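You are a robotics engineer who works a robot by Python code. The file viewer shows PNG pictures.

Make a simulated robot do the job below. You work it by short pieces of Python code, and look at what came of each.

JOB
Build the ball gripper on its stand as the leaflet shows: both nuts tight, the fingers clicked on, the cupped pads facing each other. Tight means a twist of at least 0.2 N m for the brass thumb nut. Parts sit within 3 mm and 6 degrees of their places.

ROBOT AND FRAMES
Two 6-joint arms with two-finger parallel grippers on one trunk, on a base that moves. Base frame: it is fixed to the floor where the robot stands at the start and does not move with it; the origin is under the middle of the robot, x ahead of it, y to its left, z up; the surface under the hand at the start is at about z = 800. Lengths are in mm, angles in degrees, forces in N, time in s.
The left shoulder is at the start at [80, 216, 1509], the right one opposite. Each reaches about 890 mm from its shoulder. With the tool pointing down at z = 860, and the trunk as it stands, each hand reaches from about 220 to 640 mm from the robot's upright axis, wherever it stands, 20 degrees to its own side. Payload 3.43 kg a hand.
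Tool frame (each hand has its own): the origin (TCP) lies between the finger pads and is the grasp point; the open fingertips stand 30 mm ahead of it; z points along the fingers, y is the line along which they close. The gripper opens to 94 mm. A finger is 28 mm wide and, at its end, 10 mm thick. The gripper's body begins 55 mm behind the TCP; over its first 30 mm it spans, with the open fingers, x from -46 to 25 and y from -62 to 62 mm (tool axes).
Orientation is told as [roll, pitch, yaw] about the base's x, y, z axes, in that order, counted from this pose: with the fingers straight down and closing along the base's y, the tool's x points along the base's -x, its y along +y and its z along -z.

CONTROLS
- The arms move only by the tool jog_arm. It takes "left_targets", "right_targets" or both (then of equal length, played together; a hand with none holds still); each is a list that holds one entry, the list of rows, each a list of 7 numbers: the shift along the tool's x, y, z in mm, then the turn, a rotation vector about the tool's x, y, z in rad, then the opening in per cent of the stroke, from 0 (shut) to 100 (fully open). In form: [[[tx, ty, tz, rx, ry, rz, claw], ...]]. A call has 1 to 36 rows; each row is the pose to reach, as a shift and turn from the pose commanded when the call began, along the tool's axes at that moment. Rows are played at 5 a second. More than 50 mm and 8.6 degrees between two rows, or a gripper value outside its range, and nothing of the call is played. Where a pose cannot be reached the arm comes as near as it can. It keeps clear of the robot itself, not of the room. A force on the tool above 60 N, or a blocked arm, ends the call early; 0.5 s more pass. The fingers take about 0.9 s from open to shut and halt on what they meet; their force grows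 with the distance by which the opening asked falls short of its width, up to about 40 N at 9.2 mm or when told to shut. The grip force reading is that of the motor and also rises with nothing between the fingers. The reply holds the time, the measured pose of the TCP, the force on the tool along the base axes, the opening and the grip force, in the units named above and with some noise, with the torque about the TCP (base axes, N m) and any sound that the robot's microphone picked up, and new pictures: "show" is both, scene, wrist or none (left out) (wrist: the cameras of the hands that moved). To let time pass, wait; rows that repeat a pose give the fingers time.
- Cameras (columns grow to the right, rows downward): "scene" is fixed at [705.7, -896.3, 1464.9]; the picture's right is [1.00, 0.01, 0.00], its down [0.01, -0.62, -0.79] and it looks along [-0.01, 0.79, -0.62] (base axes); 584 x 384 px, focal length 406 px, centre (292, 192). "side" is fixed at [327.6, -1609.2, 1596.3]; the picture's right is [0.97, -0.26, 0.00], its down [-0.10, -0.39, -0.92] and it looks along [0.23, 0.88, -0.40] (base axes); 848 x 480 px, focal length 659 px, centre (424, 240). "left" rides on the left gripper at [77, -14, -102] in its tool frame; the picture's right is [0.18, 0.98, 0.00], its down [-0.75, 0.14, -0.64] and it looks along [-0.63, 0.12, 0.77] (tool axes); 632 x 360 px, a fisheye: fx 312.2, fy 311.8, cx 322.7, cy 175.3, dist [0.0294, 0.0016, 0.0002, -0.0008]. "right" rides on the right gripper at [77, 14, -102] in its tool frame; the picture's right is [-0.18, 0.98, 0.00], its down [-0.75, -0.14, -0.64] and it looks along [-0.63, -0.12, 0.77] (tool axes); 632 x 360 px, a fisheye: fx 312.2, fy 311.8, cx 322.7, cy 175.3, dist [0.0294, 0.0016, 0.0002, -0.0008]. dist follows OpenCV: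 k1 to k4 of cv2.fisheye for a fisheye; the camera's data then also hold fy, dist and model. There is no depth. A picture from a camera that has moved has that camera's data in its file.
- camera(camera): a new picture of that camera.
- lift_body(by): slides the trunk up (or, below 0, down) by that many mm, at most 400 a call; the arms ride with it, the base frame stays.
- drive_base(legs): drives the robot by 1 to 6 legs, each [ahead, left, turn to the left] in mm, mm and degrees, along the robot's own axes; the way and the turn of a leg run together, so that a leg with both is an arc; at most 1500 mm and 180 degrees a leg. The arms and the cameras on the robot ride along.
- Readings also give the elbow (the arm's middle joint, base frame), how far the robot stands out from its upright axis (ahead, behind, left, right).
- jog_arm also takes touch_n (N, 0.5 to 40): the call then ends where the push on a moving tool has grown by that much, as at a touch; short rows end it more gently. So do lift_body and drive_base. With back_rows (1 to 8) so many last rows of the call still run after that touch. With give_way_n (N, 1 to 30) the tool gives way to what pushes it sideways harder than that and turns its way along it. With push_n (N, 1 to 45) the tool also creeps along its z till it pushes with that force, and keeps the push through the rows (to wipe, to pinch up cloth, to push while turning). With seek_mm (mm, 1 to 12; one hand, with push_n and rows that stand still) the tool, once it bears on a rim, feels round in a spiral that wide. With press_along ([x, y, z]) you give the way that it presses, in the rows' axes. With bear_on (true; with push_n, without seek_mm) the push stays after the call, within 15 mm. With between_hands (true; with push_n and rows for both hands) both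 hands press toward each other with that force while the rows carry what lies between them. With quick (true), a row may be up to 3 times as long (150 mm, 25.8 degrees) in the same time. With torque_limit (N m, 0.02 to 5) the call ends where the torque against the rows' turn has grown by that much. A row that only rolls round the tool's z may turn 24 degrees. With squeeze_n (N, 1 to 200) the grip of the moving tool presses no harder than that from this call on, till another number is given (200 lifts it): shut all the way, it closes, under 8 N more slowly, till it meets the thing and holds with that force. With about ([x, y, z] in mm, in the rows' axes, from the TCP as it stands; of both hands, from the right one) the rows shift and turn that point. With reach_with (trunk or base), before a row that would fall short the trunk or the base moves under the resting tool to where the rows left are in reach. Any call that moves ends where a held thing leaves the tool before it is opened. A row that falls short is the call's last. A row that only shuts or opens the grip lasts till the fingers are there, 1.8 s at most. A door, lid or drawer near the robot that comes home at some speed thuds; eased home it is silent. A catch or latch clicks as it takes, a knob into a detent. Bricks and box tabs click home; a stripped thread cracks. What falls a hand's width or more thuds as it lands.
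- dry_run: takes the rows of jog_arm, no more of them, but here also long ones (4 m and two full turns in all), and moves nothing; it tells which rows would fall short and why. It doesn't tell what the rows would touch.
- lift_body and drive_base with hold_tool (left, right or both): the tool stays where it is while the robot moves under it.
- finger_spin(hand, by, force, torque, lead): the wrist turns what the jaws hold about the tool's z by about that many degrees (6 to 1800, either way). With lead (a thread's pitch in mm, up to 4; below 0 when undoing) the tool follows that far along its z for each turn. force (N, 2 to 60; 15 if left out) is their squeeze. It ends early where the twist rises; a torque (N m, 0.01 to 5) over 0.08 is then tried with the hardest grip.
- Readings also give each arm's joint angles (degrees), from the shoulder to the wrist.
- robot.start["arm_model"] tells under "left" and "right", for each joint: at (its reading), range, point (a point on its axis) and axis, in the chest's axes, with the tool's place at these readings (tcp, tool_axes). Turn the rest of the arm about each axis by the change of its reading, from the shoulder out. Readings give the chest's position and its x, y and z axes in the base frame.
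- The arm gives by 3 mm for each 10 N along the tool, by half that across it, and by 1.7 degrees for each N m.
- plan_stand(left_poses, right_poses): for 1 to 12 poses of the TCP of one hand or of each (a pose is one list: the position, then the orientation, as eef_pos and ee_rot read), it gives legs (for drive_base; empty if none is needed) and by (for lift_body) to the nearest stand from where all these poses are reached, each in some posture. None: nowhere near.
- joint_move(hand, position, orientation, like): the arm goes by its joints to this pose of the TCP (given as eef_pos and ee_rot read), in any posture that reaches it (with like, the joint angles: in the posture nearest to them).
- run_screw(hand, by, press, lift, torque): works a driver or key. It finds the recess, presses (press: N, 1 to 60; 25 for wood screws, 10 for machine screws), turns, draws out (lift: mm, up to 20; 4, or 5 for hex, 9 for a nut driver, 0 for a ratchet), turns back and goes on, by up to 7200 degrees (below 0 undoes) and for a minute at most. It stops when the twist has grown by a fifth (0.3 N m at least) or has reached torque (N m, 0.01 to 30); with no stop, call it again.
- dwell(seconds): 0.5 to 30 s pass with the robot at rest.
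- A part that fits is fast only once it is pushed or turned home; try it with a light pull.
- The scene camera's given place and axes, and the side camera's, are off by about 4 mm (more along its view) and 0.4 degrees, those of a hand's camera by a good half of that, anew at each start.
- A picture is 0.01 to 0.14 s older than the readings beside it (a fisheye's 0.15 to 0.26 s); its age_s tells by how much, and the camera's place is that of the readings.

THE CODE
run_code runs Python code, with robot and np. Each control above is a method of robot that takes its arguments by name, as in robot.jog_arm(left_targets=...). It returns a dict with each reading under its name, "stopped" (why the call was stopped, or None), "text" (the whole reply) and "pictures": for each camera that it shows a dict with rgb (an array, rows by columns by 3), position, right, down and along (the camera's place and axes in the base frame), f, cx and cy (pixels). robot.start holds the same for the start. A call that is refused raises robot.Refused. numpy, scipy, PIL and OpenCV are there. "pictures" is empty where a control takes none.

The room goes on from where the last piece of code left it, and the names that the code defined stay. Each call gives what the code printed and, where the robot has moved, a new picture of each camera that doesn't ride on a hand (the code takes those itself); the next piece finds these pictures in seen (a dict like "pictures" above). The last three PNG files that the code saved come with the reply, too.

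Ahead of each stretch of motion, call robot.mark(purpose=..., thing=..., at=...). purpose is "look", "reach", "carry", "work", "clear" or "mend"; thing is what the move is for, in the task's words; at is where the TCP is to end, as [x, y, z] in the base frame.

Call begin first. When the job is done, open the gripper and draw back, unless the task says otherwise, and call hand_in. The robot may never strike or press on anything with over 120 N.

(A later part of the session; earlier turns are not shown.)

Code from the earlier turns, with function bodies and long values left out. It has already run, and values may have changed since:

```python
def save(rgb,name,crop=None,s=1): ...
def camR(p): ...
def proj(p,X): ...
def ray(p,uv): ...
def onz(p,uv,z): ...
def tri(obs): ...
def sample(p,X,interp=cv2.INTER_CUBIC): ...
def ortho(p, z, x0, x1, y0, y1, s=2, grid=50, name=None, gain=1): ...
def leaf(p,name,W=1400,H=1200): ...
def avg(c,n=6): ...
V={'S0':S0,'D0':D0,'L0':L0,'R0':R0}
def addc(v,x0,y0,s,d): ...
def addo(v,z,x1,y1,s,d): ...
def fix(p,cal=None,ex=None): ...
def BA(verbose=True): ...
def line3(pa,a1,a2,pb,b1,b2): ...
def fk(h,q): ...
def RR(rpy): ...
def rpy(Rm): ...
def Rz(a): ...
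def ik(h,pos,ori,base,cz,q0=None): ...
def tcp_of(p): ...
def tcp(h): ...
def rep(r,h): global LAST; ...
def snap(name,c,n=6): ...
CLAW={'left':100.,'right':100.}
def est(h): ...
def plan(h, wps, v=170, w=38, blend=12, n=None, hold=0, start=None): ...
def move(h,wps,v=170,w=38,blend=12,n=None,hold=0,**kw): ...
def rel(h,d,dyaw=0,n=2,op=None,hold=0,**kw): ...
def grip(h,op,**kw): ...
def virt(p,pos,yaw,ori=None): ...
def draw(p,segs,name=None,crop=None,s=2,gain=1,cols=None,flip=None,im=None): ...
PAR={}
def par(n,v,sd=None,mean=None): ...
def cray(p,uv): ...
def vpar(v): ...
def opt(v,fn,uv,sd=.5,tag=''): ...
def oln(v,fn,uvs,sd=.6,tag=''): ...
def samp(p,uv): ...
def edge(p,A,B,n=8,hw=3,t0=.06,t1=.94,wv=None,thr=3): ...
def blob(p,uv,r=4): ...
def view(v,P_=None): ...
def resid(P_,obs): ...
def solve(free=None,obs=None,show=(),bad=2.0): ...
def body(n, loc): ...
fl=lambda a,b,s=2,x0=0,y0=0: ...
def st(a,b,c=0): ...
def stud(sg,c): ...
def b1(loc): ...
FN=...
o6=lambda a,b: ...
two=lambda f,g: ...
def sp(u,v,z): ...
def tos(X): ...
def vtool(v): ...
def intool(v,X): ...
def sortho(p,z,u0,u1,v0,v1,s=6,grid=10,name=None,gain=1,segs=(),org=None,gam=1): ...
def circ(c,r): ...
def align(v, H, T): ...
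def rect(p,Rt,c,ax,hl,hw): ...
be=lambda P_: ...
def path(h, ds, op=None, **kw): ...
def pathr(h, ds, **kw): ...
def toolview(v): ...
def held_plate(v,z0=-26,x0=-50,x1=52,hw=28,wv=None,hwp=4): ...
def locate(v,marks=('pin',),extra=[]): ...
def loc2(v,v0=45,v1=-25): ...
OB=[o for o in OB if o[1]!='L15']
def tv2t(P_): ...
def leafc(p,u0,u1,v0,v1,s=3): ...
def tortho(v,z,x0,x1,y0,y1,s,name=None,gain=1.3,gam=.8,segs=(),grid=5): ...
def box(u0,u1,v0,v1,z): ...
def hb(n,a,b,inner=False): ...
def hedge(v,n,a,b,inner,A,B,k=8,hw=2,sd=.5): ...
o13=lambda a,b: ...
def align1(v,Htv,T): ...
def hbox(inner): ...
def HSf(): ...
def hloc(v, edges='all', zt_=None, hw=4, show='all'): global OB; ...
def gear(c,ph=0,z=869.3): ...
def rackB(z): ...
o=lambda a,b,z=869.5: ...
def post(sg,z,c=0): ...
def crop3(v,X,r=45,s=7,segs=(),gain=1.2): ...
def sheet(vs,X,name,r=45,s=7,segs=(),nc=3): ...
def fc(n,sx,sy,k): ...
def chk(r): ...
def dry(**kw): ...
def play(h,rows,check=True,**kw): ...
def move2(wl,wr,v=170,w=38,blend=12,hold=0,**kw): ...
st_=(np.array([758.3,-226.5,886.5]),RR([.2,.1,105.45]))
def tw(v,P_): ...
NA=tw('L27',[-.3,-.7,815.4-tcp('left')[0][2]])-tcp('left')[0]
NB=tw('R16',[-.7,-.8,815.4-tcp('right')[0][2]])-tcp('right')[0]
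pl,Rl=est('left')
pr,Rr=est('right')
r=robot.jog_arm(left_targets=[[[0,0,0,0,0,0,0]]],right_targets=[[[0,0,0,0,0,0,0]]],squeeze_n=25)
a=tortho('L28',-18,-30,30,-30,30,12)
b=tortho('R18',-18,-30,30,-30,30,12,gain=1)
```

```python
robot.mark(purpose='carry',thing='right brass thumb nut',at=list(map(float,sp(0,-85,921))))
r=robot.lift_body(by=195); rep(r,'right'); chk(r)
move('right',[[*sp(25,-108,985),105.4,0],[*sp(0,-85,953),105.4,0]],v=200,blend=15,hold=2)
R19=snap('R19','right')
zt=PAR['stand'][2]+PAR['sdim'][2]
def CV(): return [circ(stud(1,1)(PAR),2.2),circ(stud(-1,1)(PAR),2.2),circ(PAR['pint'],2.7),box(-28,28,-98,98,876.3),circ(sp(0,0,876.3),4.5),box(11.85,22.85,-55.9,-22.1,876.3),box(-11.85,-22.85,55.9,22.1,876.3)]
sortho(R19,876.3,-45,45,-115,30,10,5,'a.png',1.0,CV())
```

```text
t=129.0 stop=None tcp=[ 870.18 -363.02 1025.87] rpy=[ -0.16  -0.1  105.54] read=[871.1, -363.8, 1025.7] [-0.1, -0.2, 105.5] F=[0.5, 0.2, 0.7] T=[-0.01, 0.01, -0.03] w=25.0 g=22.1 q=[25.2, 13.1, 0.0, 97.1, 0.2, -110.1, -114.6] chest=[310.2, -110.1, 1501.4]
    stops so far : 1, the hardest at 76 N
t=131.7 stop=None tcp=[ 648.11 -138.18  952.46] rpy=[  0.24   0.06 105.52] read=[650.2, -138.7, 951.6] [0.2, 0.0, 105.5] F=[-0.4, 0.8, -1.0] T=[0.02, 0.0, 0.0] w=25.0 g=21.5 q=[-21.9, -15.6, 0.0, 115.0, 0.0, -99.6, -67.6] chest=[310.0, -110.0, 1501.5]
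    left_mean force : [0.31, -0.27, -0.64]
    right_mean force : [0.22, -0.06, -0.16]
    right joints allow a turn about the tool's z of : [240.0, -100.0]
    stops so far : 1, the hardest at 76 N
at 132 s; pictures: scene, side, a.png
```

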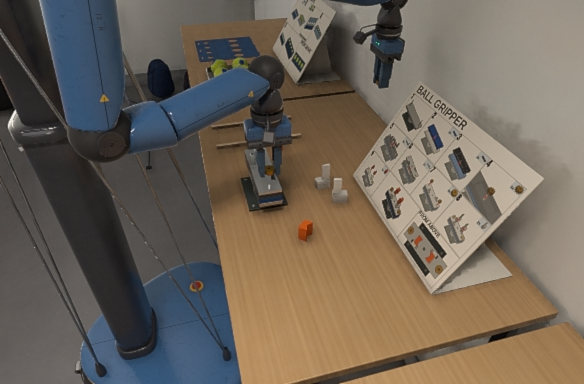

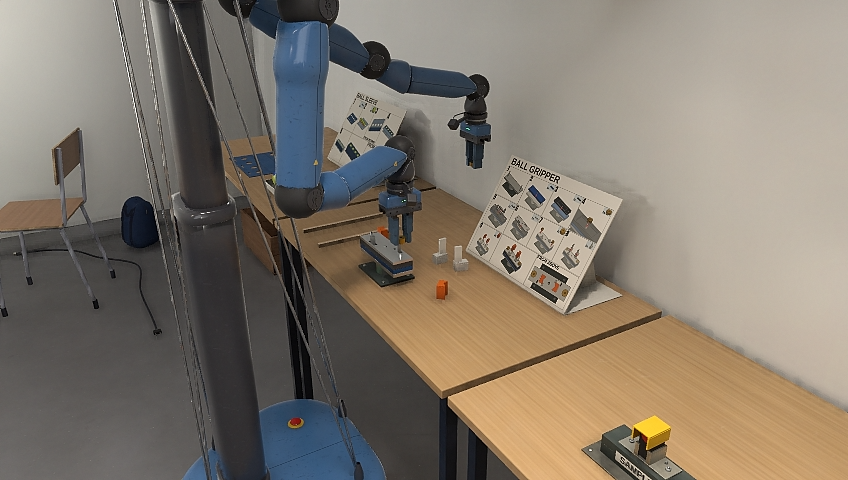

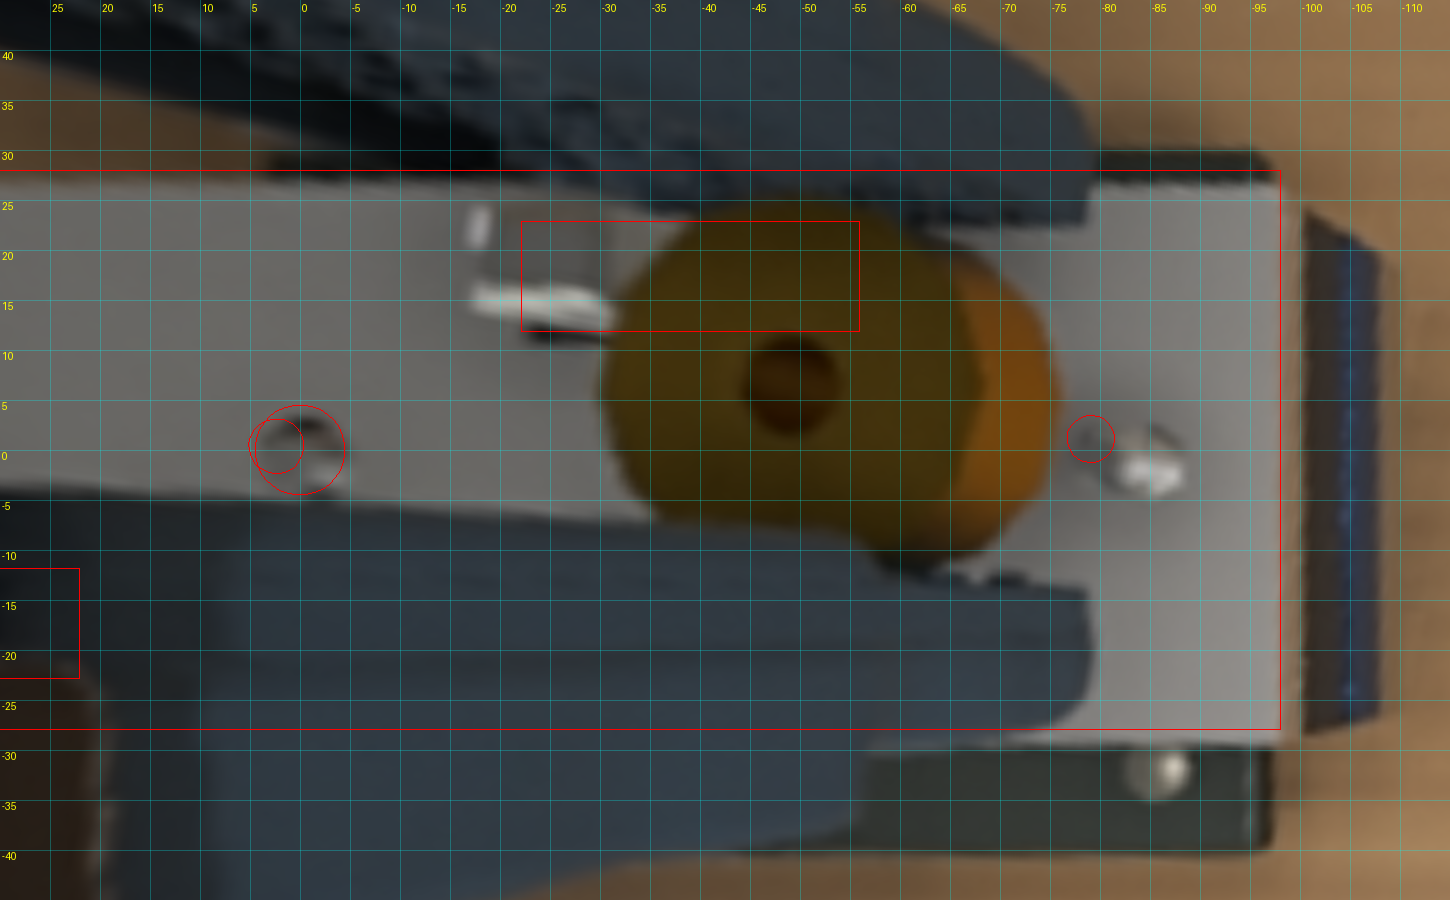

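```python
par('cov2',[*PAR['stand'][:2],876.3,PAR['stand'][3]],[.4,.4,.7,.2])
def cloc(v,edges,base=None,hw=4):
    global OB
    for it,h_ in enumerate((hw,2)):
        OB=[o for o in OB if not(o[1]==v and o[5].startswith('E'))]
        for a,b,t0,t1 in edges:
            f1,f2=hb('cov2',*a),hb('cov2',*b)
            oln(v,two(f1,f2),edge(V[v],f1(PAR),f2(PAR),5,h_,t0,t1,thr=1),.5,f'E{a}{b}')
        for f,t0,t1 in base or []: oln(v,f,edge(V[v],*f(PAR),5,h_,t0,t1,thr=1),.5,'Ebase')
        solve(['v_'+v],[o for o in OB if o[1]==v],show='all' if it else (),bad=2 if it else 99)
    p,Rt=vtool(v); print('tool',tos(p).round(2),rpy(Rt).round(2))
o=lambda a,b:sp(45-b/10,30-a/10,876.3)
opt('R19',FN['sNR'],proj(R19,o(1158,770)),.6,'sNR')
sEnd=lambda sg:(lambda P_:[np.r_[P_['cov2'][:2],870.3]+Rz(P_['cov2'][3])@[x,98*sg,0] for x in(-28,28)])
cloc('R19',[((1,1),(1,-1),.92,.99),((-1,1),(-1,-1),.92,.99)],[(be,.75,1.02),(sEnd(-1),.1,.9)])
d=align1('R19',[-.2,-.2,-32],stud(-1,1)(PAR)); print(d)
```

```text
v_R19 [-1.14  0.4   0.05 -0.02 -0.04 -0.02] +- [0.23 0.27 0.4  0.06 0.06 0.07]
tool [  0.71 -86.08 952.7 ] [  0.19   0.05 105.51]
held at [  0.81 -86.31 920.7 ] target [  0.   -85.   889.09] rpy [  0.19   0.05 105.51]
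[ -1.12809201   1.04967626 -31.60476547]
at 132 s; pictures: none, as the robot has not moved
```

```python
path('right',[[*(d[:2]*min(1,k/14)),-k,0.0] for k in [4,13,22,27,28.3,28.3,28.3]])
R20=snap('R20','right')
cloc('R20',[((1,1),(1,-1),.42,.6)],[(be,.8,1.02),(sEnd(-1),.1,.9)])
d=align1('R20',[-.2,-.2,-32],stud(-1,1)(PAR)); print(d)
sortho(V['R20'],876.3,-45,45,-115,30,10,5,'a.png',1.0,CV()+[be(PAR),sEnd(-1)(PAR),circ(PAR['sNR'],4)])
```

```text
t=133.2 stop=None tcp=[ 648.57 -134.72  927.07] rpy=[  0.08   0.01 105.5 ] read=[650.0, -136.2, 925.3] [0.2, 0.1, 105.5] F=[-0.1, -0.5, 0.3] T=[0.01, -0.01, -0.02] w=25.0 g=21.5 q=[-22.5, -15.5, 0.0, 110.1, 0.0, -94.8, -67.1] chest=[309.9, -110.1, 1501.5]
    left_mean force : [0.13, 0.18, -0.57]
    right_mean force : [0.23, -0.47, -0.69]
    right joints allow a turn about the tool's z of : [230.0, -100.0]
    stops so far : 1, the hardest at 76 N
v_R20 [ 0.29 -1.27 -0.01  0.05  0.01 -0.02] +- [0.28 0.26 0.45 0.07 0.06 0.07]
tool [  0.28 -84.01 926.19] [  0.09   0.06 105.52]
held at [  0.43 -84.25 894.19] target [  0.   -85.   889.09] rpy [  0.09   0.06 105.52]
[-0.21271023 -0.83700503 -5.10019266]
at 133 s; pictures: scene, side, a.png
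```

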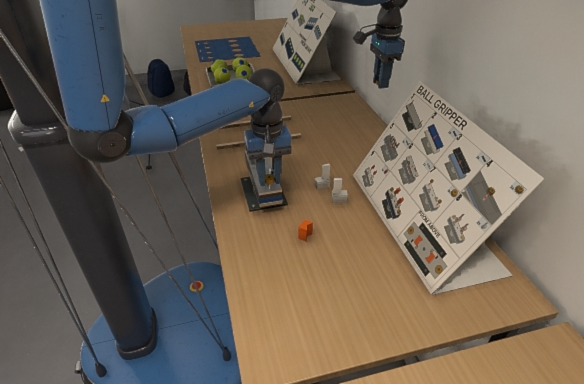

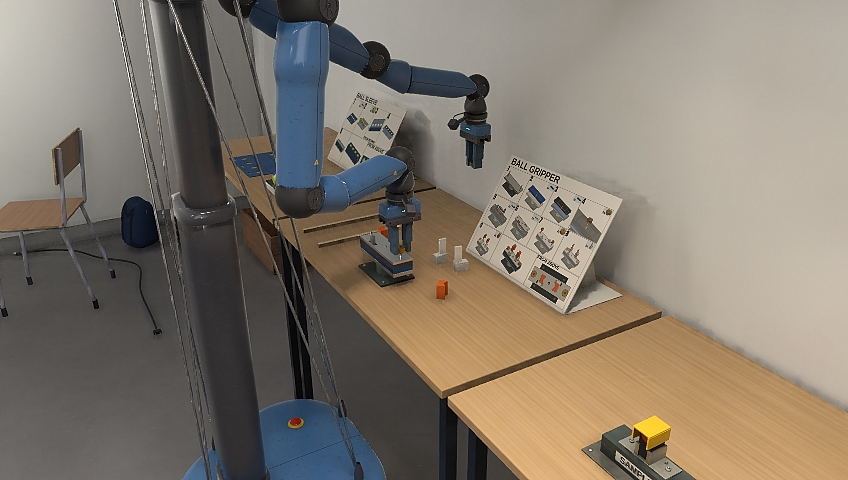

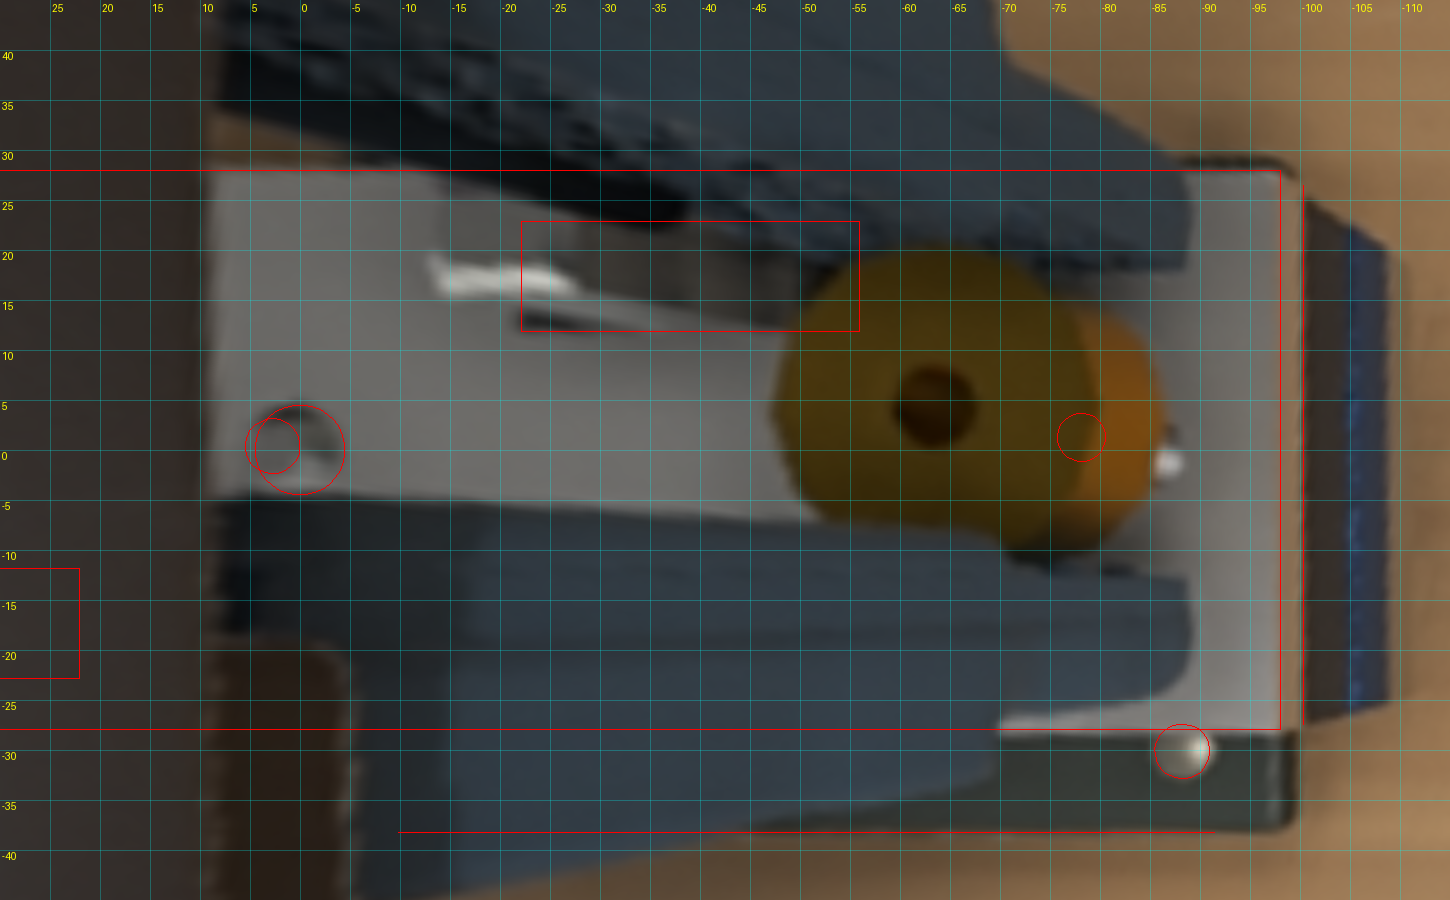

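```python
r=path('right',[[*(d[:2]*.9),-k,0.0] for k in [1,2.5,4,5.5,7,8.5,10,11.5,13,15,17,19,21]],touch_n=4)
R21=snap('R21','right')
cloc('R21',[((1,1),(1,-1),.5,.6),((-1,1),(-1,-1),.96,.99)],[(be,.8,1.02),(sEnd(-1),.1,.9)])
d=align1('R21',[-.2,-.2,-32],stud(-1,1)(PAR)); print(d)
sortho(V['R21'],876.3,-45,45,-115,30,10,5,'a.png',1.0,CV()+[be(PAR),sEnd(-1)(PAR),circ(PAR['sNR'],4)])
S8=snap('S8','scene');D8=snap('D8','side')
a=draw(S8,[],None,(245,155,295,215),13,gain=1.3); b=draw(D8,[],None,(370,230,430,290),13,gain=1.3); save(np.hstack([a,b]),'b.png')
```

```text
t=134.8 stop=stopped in row 6 (right hand): the force on the tool changed by as much as was asked; the commanded pose now lies on the row's line, as far along as the tool got tcp=[ 647.36 -136.28  921.1 ] rpy=[  0.27   0.17 105.47] read=[648.3, -136.9, 921.9] [0.2, 0.1, 105.5] F=[-0.8, 0.0, -0.3] T=[-0.01, 0.0, 0.02] w=25.0 g=21.7 q=[-22.3, -15.6, 0.0, 109.5, 0.0, -94.1, -67.2] chest=[310.0, -109.9, 1501.5]
    right joints allow a turn about the tool's z of : [230.0, -100.0]
    stops so far : 1, the hardest at 76 N
    stopped in row 6 (right hand) : the force on the tool changed by as much as was asked; the commanded pose now lies on the row's line, as far along as the tool got
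v_R21 [-0.98  0.1   0.04 -0.    0.    0.  ] +- [0.22 0.25 0.42 0.07 0.06 0.07]
  off R21 E(-1, 1)(-1, -1) [ 1.7  1.7 -0.   0.1  0.1]
tool [  0.19 -84.28 921.14] [  0.27   0.17 105.47]
held at [  0.24 -84.57 889.14] target [  0.   -85.   889.09] rpy [  0.27   0.17 105.47]
[-0.11623828 -0.47469253 -0.04756739]
at 135 s; pictures: scene, side, a.png, b.png
```

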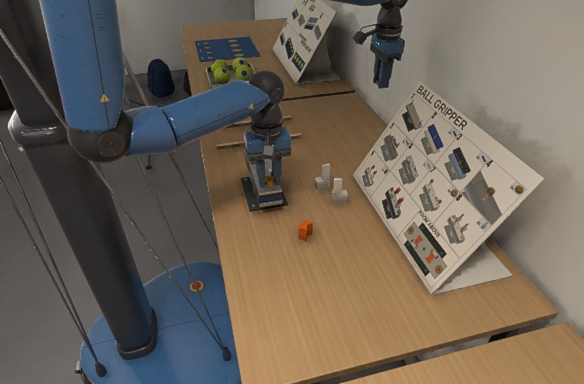

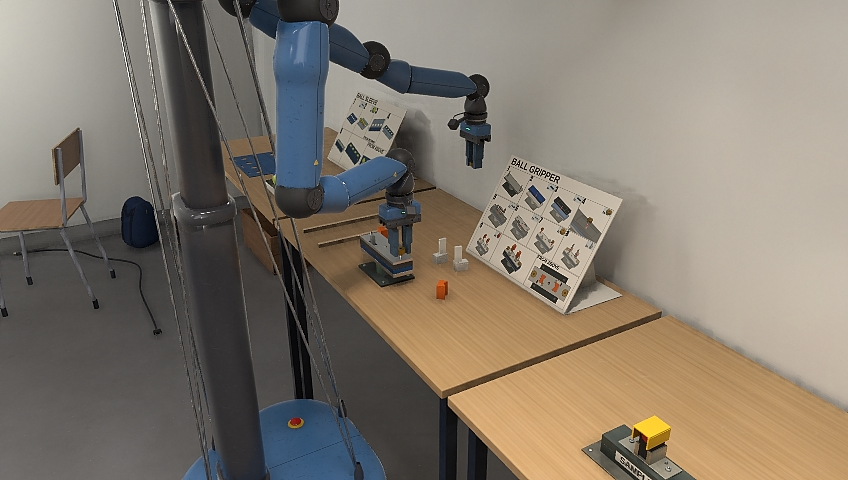

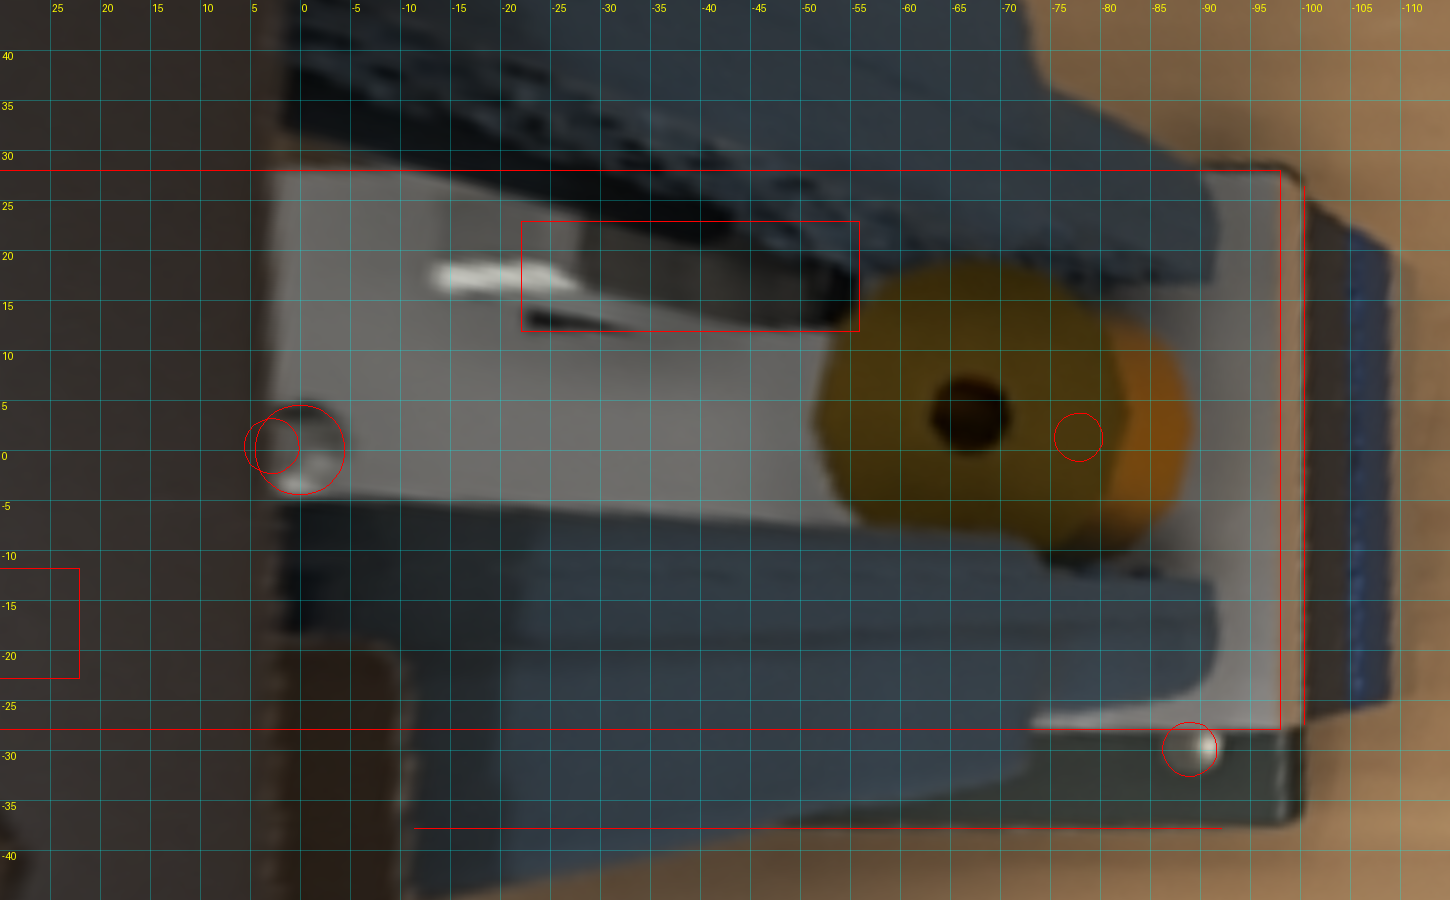

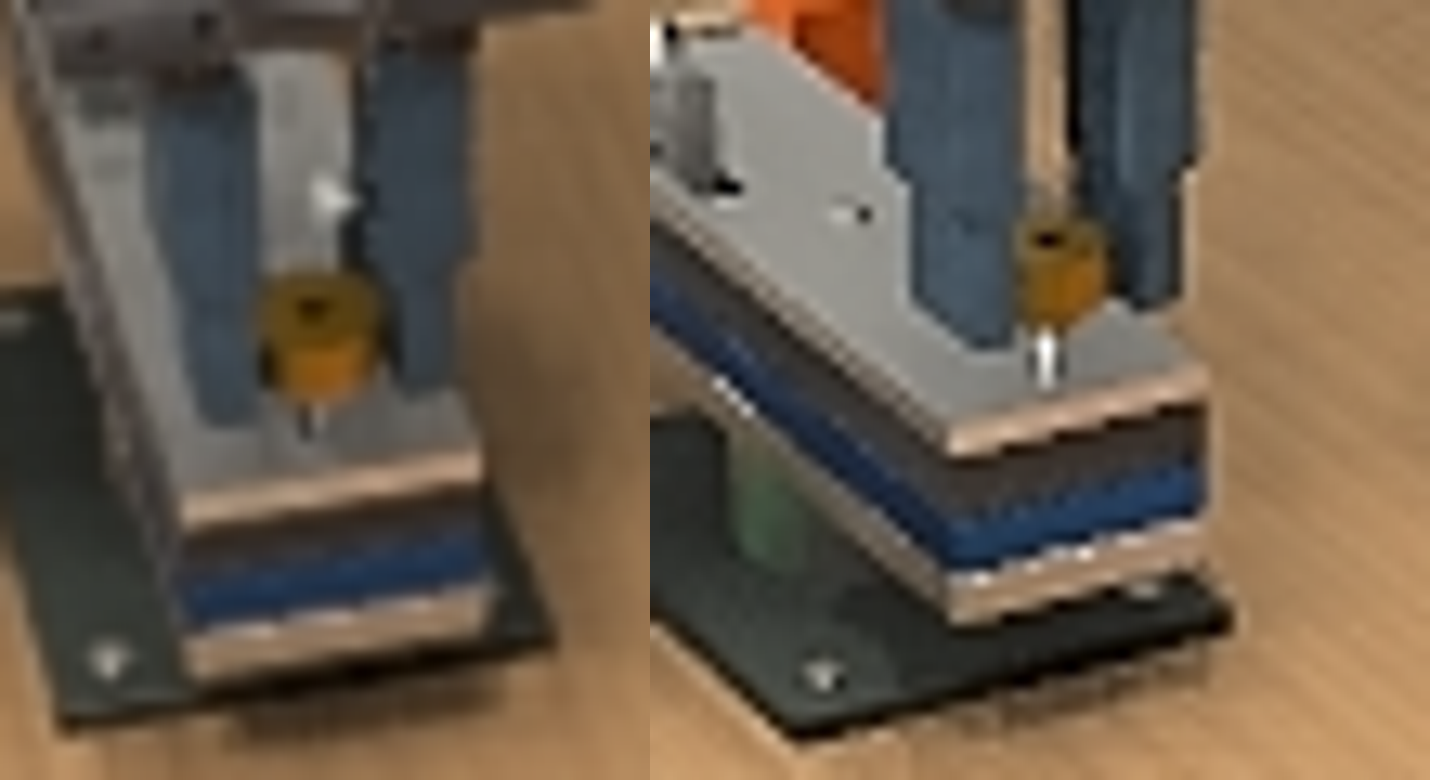

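```python
robot.mark(purpose='work',thing='right brass thumb nut',at=list(map(float,sp(0,-85,909))))
dd=d[:2]*.8
r=path('right',[[*dd,0,-a] for a in [0,8,26,48,70,92,114,136,158,180,200,216,224]],push_n=5,torque_limit=.3)
print(r['text'])
R22=snap('R22','right')
tortho('R22',-17,-60,60,-60,60,8,'a.png',gain=1)
```

```text
t=138.1 stop=None tcp=[ 647.12 -138.49  913.95] rpy=[  -0.11   -0.02 -119.12] read=[648.2, -137.9, 914.0] [0.0, -0.1, -119.1] F=[-0.9, -0.4, 5.8] T=[-0.03, 0.03, 0.03] w=25.0 g=21.8 q=[-22.1, -15.6, 0.0, 108.0, 0.1, -92.5, 157.2] chest=[311.6, -110.6, 1501.0]
    right joints allow a turn about the tool's z of : [10.0, -330.0]
    stops so far : 1, the hardest at 76 N
clock: 138.1
left_eef_pos: [948.9, 186.2, 1027.5]
left_ee_rot: [0.3, -0.2, 14.8]
left_wrist_force: [0.0, -0.5, -0.5]
left_ft_torque: [0.01, 0.04, 0.01]
left_width: 25.1
left_gripper_force: 22.7
left_joint angles: [-9.9, 55.3, 0.0, 24.3, -0.3, -79.5, 8.7]
left_elbow: [646.4, 151.8, 1325.1]
right_eef_pos: [648.2, -137.9, 914.0]
right_ee_rot: [0.0, -0.1, -119.1]
right_wrist_force: [-0.9, -0.4, 5.8]
right_ft_torque: [-0.03, 0.03, 0.03]
right_width: 25.0
right_gripper_force: 21.8
right_joint angles: [-22.1, -15.6, 0.0, 108.0, 0.1, -92.5, 157.2]
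right_elbow: [396.4, -334.0, 1143.3]
right joints allow a turn about the tool's z of: [10.0, -330.0]
trunk travel left (down, up): [-833.0, 7.0]
robot x, y, heading: [310.4, -109.6, 15.8]
stands out: [742.0, 381.0, 381.0, 359.0]
chest position: [311.6, -110.6, 1501.0]
chest axes: [[0.9612, 0.2757, 0.0003], [-0.2757, 0.9612, 0.0], [-0.0003, -0.0001, 1.0]]
stops so far: 1, the hardest at 76 N
at 138 s; pictures: scene, side, a.png
```

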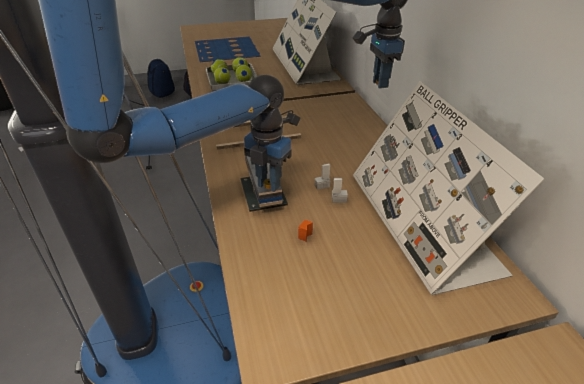

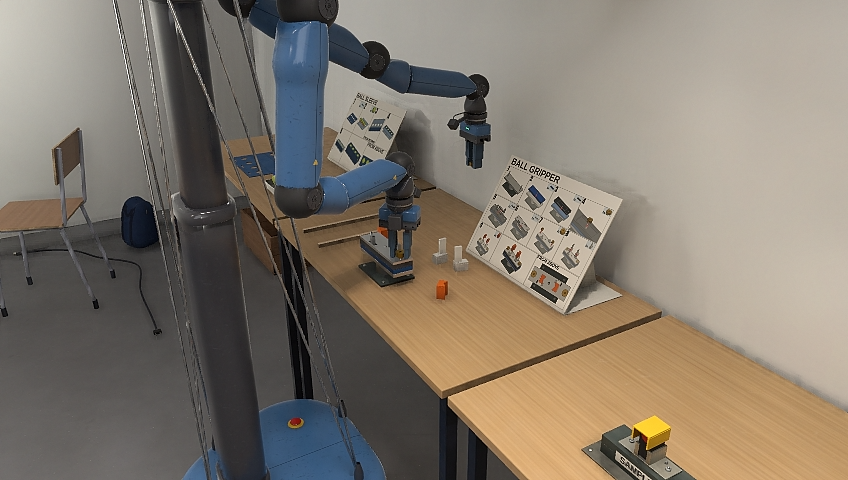

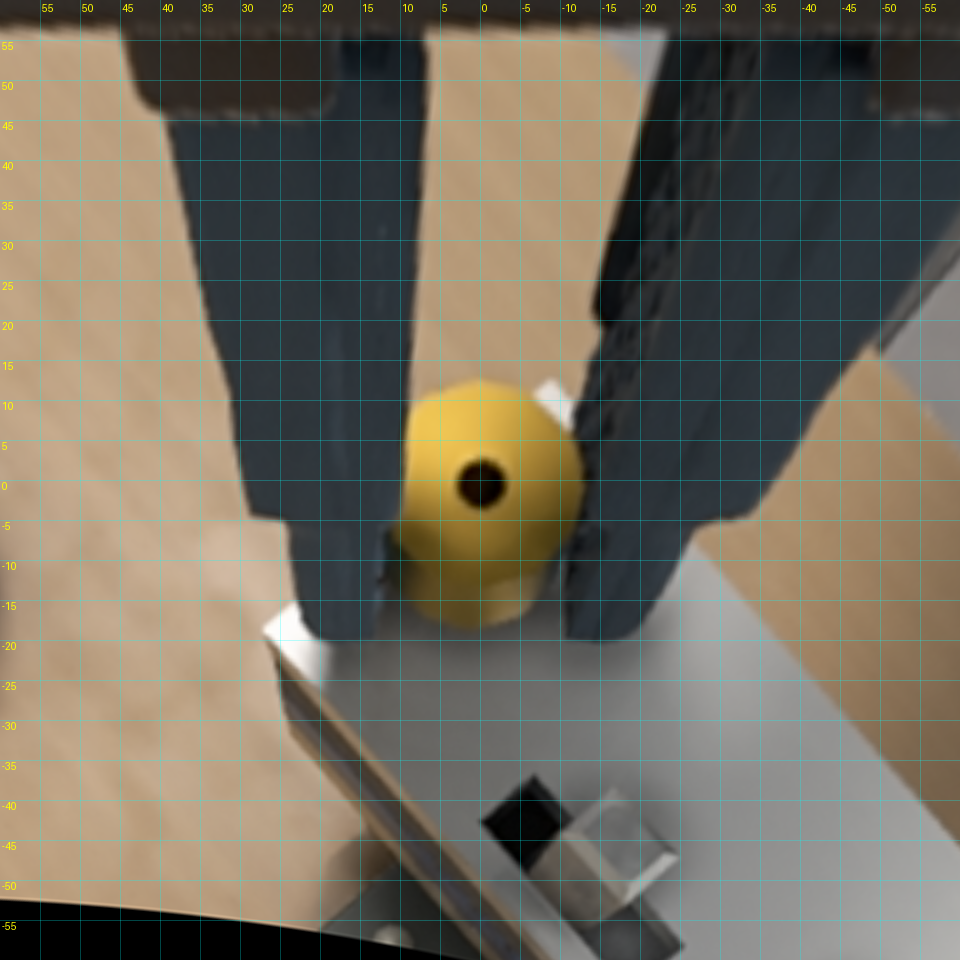

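```python
r=robot.finger_spin(hand='right',by=1800,force=15,torque=.35,lead=1.0); rep(r,'right')
R23=snap('R23','right')
tortho('R23',-17,-60,60,-60,60,8,'a.png',gain=1)
S8=snap('S8','scene');D8=snap('D8','side')
a=draw(S8,[],None,(245,155,295,215),13,gain=1.3); b=draw(D8,[],None,(370,230,430,290),13,gain=1.3); save(np.hstack([a,b]),'b.png')
```

```text
t=195.4 stop=None tcp=[ 648.42 -137.82  908.64] rpy=[  -0.08   -0.09 -109.5 ] read=[649.6, -137.5, 909.7] [-0.1, -0.2, -109.4] F=[0.1, 0.3, -0.5] T=[-0.03, -0.01, -0.02] w=39.2 g=0.1 q=[-22.2, -15.6, 0.0, 107.1, 0.0, -91.7, 147.6] chest=[311.0, -111.0, 1501.3]
    left_mean force : [0.13, 0.38, -0.46]
    right_mean force : [0.17, -0.31, 0.16]
    stops so far : 1, the hardest at 76 N
    fingers rolled : 1250.0
    strokes : 8
at 195 s; pictures: scene, side, a.png, b.png
```

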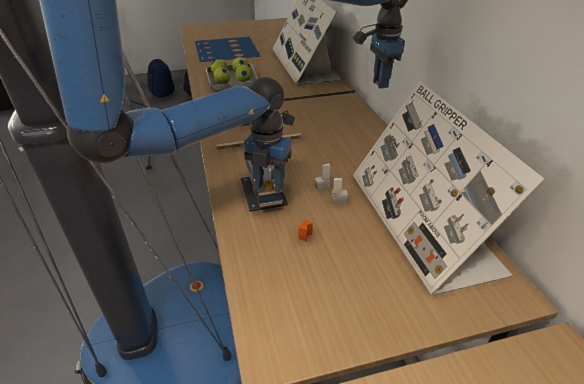

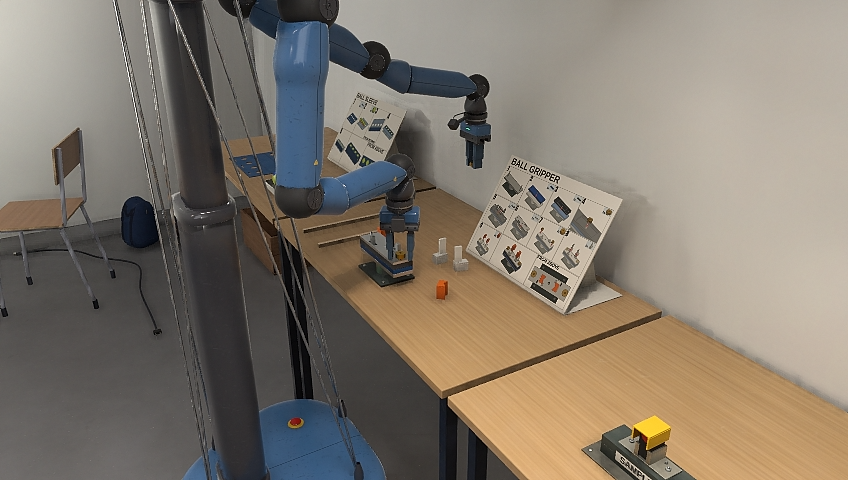

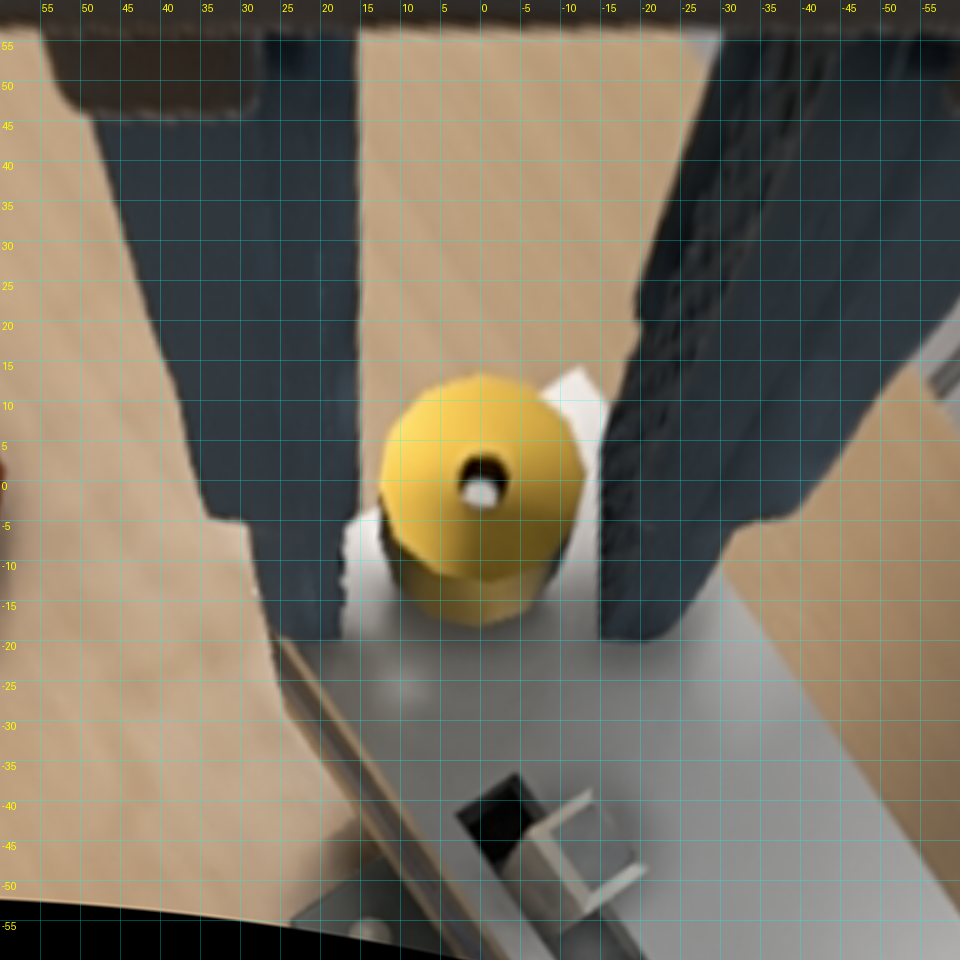

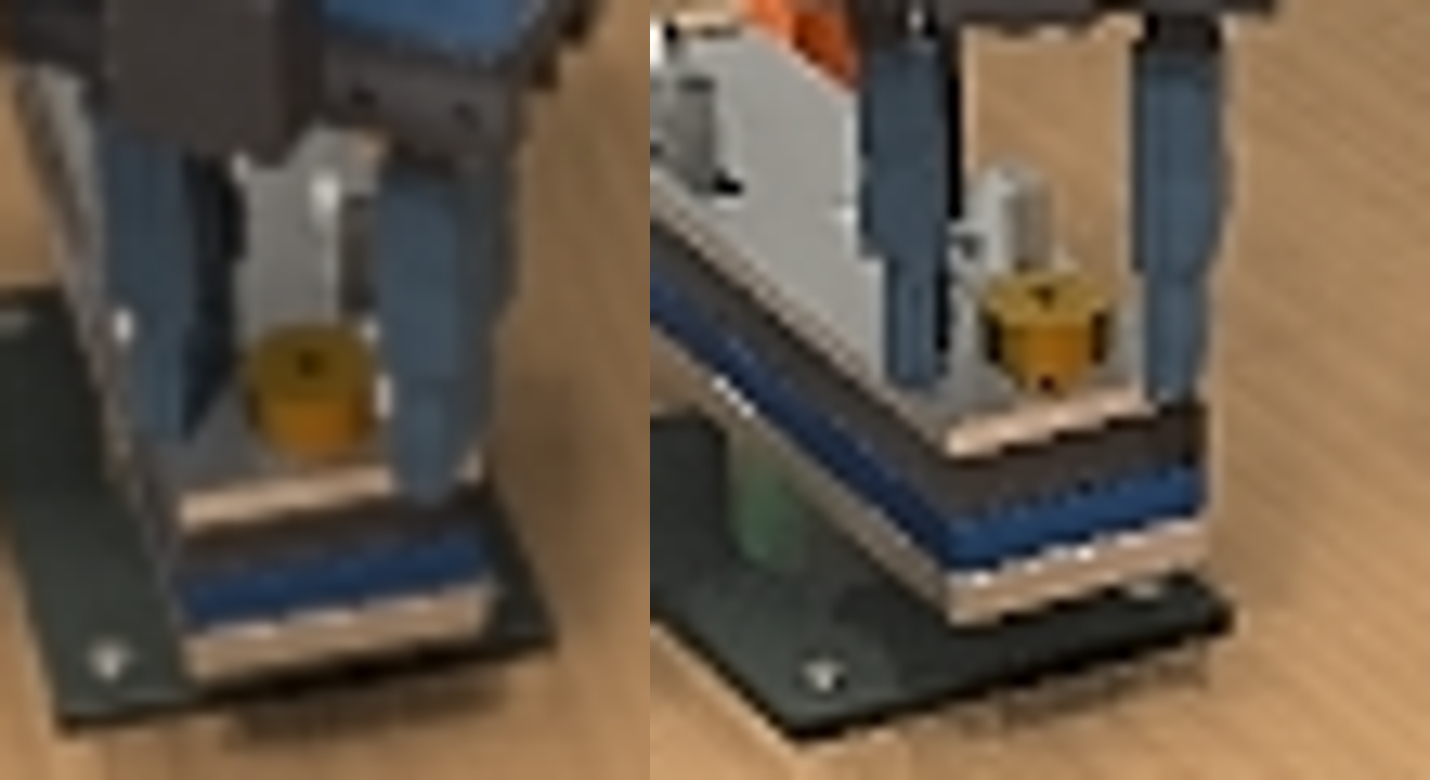

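```python
print(LAST['text'][-420:])
```

```text
int angles: [-22.2, -15.6, 0.0, 107.1, 0.0, -91.7, 147.6]
right_elbow: [401.1, -335.0, 1142.1]
trunk travel left (down, up): [-833.0, 7.0]
robot x, y, heading: [310.4, -109.6, 15.8]
stands out: [743.0, 381.0, 381.0, 359.0]
chest position: [311.0, -111.0, 1501.3]
chest axes: [[0.9612, 0.2758, -0.0004], [-0.2758, 0.9612, 0.0], [0.0004, 0.0001, 1.0]]
stops so far: 1, the hardest at 76 N
fingers rolled: 1250.0
strokes: 8
at 195 s; pictures: none, as the robot has not moved
```

```python
r=robot.finger_spin(hand='right',by=900,force=15,torque=.35,lead=1.0); rep(r,'right'); print(r['text'][:200]); print(r['text'][-300:])
R24=snap('R24','right')
tortho('R24',-17,-60,60,-60,60,8,'a.png',gain=1)
S8=snap('S8','scene');D8=snap('D8','side')
a=draw(S8,[],None,(245,155,295,215),13,gain=1.3); b=draw(D8,[],None,(370,230,430,290),13,gain=1.3); save(np.hstack([a,b]),'b.png')
```

```text
t=219.2 stop=the twist at the wrist rose to the torque asked for tcp=[ 646.35 -136.27  907.91] rpy=[ 0.03  0.59 46.17] read=[649.7, -137.5, 908.7] [0.2, 0.5, 46.4] F=[0.3, -0.2, -0.2] T=[-0.01, 0.01, 0.0] w=39.2 g=0.1 q=[-22.3, -15.3, 0.0, 106.8, 0.0, -92.0, -8.0] chest=[310.9, -111.1, 1501.3]
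    left_mean force : [0.02, -0.13, -0.71]
    right_mean force : [-0.37, -0.17, 0.35]
    stops so far : 1, the hardest at 76 N
    fingers rolled : 204.0
    strokes : 4
clock: 219.2
left_eef_pos: [949.5, 186.3, 1027.1]
left_ee_rot: [0.3, -0.2, 14.8]
left_wrist_force: [0.2, -0.8, -0.3]
left_mean force: [0.02, -0.13, -0.71]
left_ft_torque: [-0.02, -0.02, 0.03]
left_wid
]
stands out: [743.0, 381.0, 381.0, 359.0]
chest position: [310.9, -111.1, 1501.3]
chest axes: [[0.9612, 0.2758, -0.0003], [-0.2758, 0.9612, 0.0], [0.0003, 0.0001, 1.0]]
stops so far: 1, the hardest at 76 N
fingers rolled: 204.0
strokes: 4
stopped: the twist at the wrist rose to the torque asked for
at 219 s; pictures: scene, side, a.png, b.png
```

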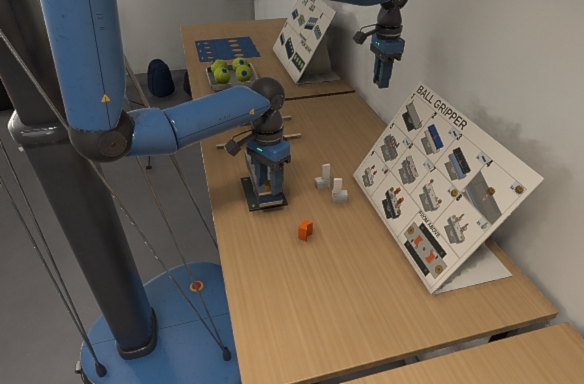

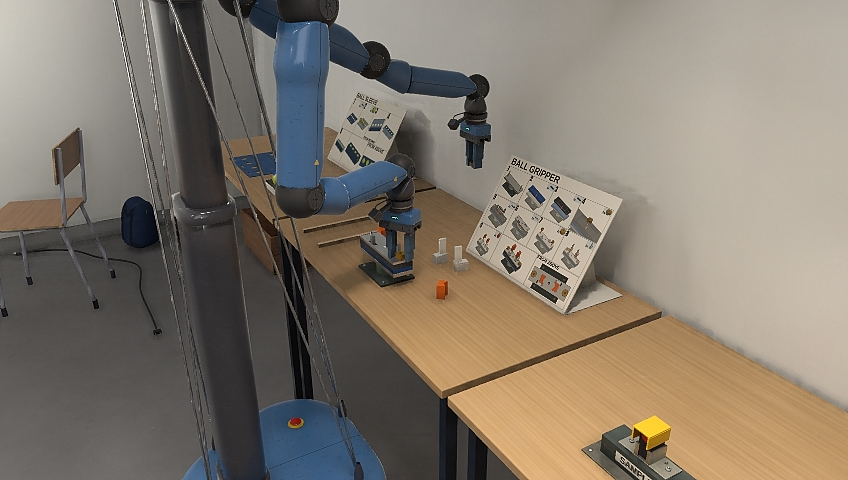

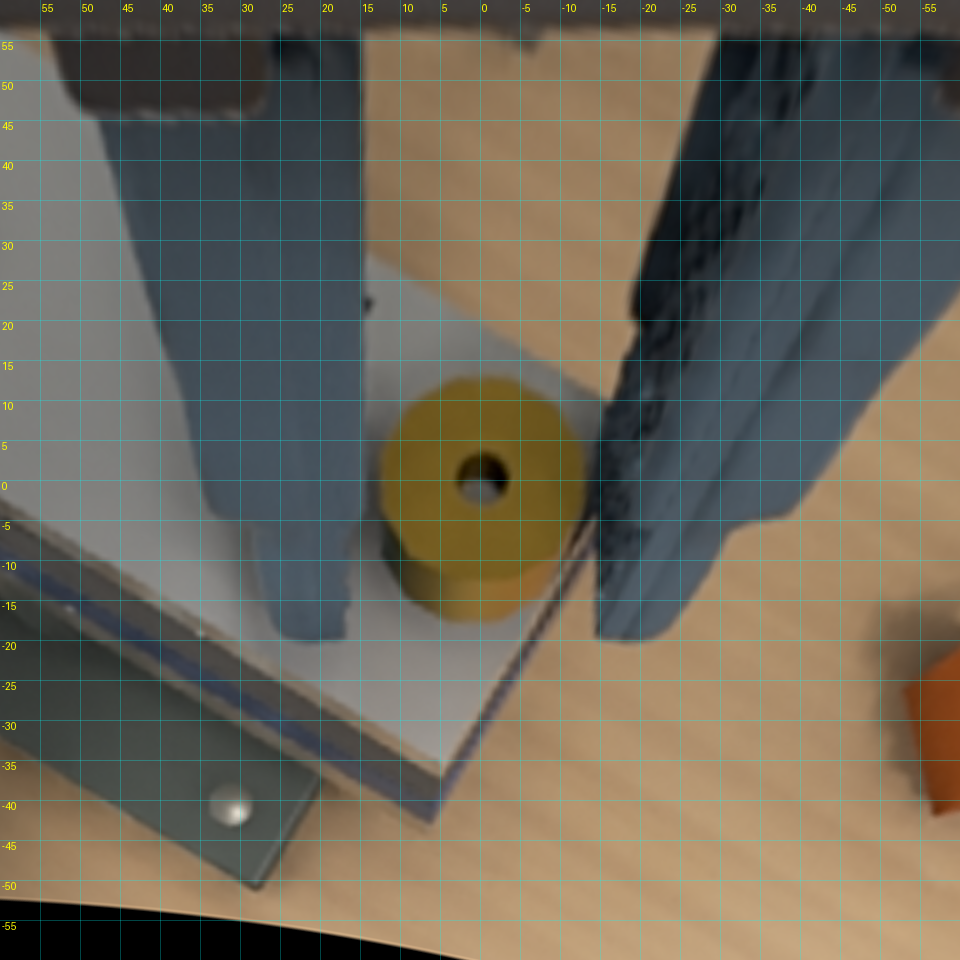

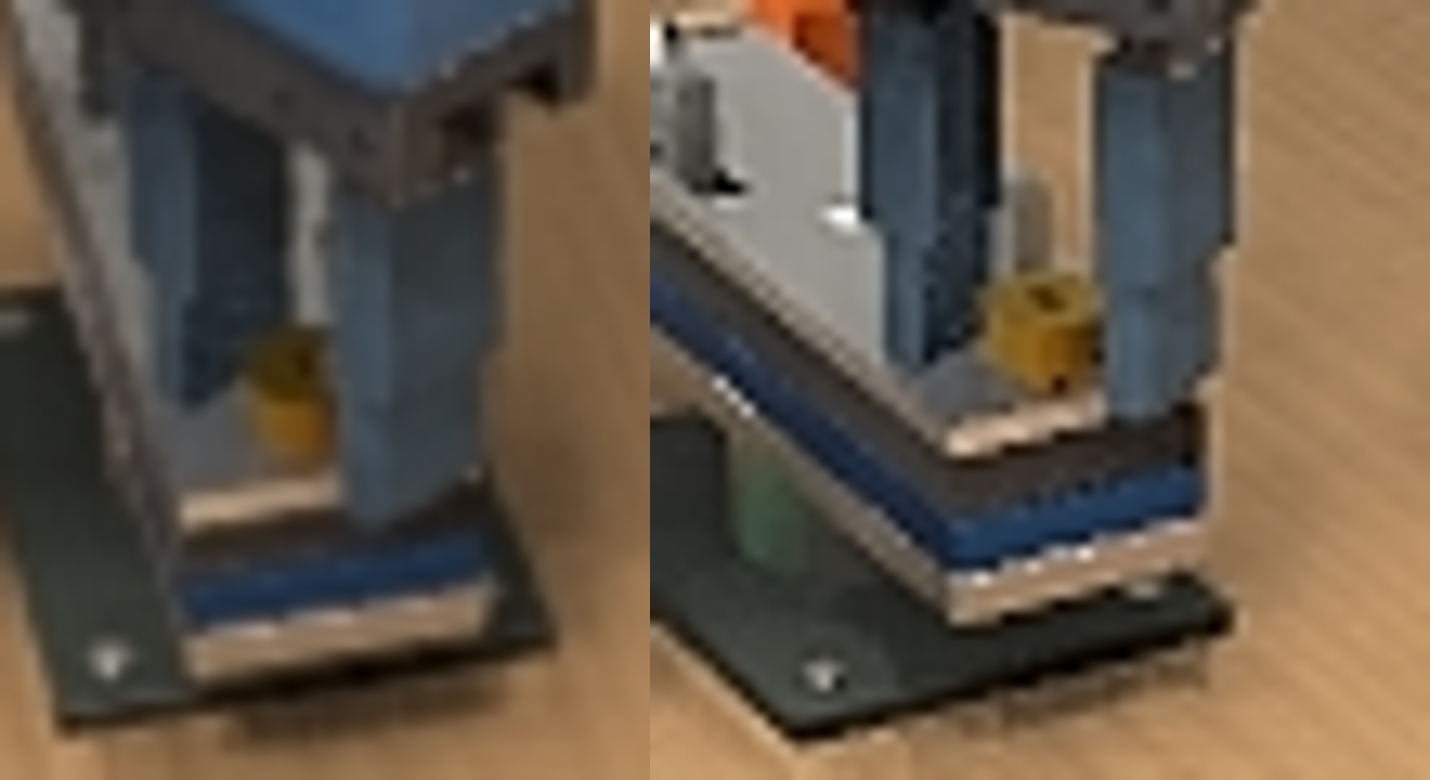

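```python
CLAW['right']=39.2/.94
F2=PAR['f2'][:3]+Rz(PAR['f2'][3])@[-9.35,0,0]; F1=PAR['f1'][:3]+Rz(PAR['f1'][3])@[-9.35,0,0]; print(F1,F2)
robot.mark(purpose='carry',thing='left brass thumb nut',at=list(map(float,sp(0,85,921))))
p,_=est('right')
move2([[*sp(30,92,990),15.4,0],[*sp(0,85,955),15.4,0]],[[p[0],p[1],955,46,40],[F2[0],F2[1],950,1.1,42],[F2[0],F2[1],890,1.1,42]],v=170,blend=14,hold=2)
L29=snap('L29','left')
cloc('L29',[((1,1),(1,-1),.3,.6),((1,1),(-1,1),.45,.95)],[(be,-.05,.6)])
d=align1('L29',[-.3,0,-32],stud(1,1)(PAR)); print(d)
sortho(V['L29'],876.3,-45,45,-60,115,8.5,5,'a.png',1.2,CV()+[be(PAR),circ(PAR['sNL'],4)])
```

```text
[774.50050905 -29.73627224 800.11668893] [833.88940201 -85.02487191 800.41882663]
t=222.7 stop=None tcp=[602.59  26.99 954.34] rpy=[-0.01 -0.03 15.19] read=[602.4, 26.3, 954.4] [-0.1, 0.0, 15.1] F=[0.6, -0.9, -0.5] T=[-0.01, 0.01, 0.0] w=25.1 g=23.1 q=[-34.5, -10.6, 0.0, 111.2, 0.0, -100.5, 33.7] chest=[310.7, -111.2, 1501.3]
    left_mean force : [0.5, -0.14, -0.83]
    right_mean force : [-0.47, -0.12, -0.04]
    left joints allow a turn about the tool's z of : [200.0, -130.0]
    right joints allow a turn about the tool's z of : [140.0, -200.0]
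    stops so far : 1, the hardest at 76 N
t=222.7 stop=None tcp=[833.99 -84.01 891.39] rpy=[-0.09 -0.05  1.3 ] read=[834.4, -84.8, 890.7] [0.0, 0.0, 1.4] F=[-0.3, -0.7, -0.7] T=[0.0, 0.01, -0.01] w=42.3 g=0.1 q=[-12.6, 14.8, 0.0, 70.3, 0.0, -85.1, 27.2] chest=[310.7, -111.2, 1501.3]
    left_mean force : [0.5, -0.14, -0.83]
    right_mean force : [-0.47, -0.12, -0.04]
    left joints allow a turn about the tool's z of : [200.0, -130.0]
    right joints allow a turn about the tool's z of : [140.0, -200.0]
    stops so far : 1, the hardest at 76 N
v_L29 [ 0.36  0.31  0.04 -0.01  0.02 -0.  ] +- [0.25 0.28 0.59 0.07 0.07 0.07]
tool [ -0.48  85.53 954.53] [ 0.01 -0.04 15.2 ]
held at [ -0.76  85.54 922.53] target [ -0.    85.   889.09] rpy [ 0.01 -0.04 15.2 ]
[  0.875776    -0.31740664 -33.43525691]
at 223 s; pictures: scene, side, a.png
```

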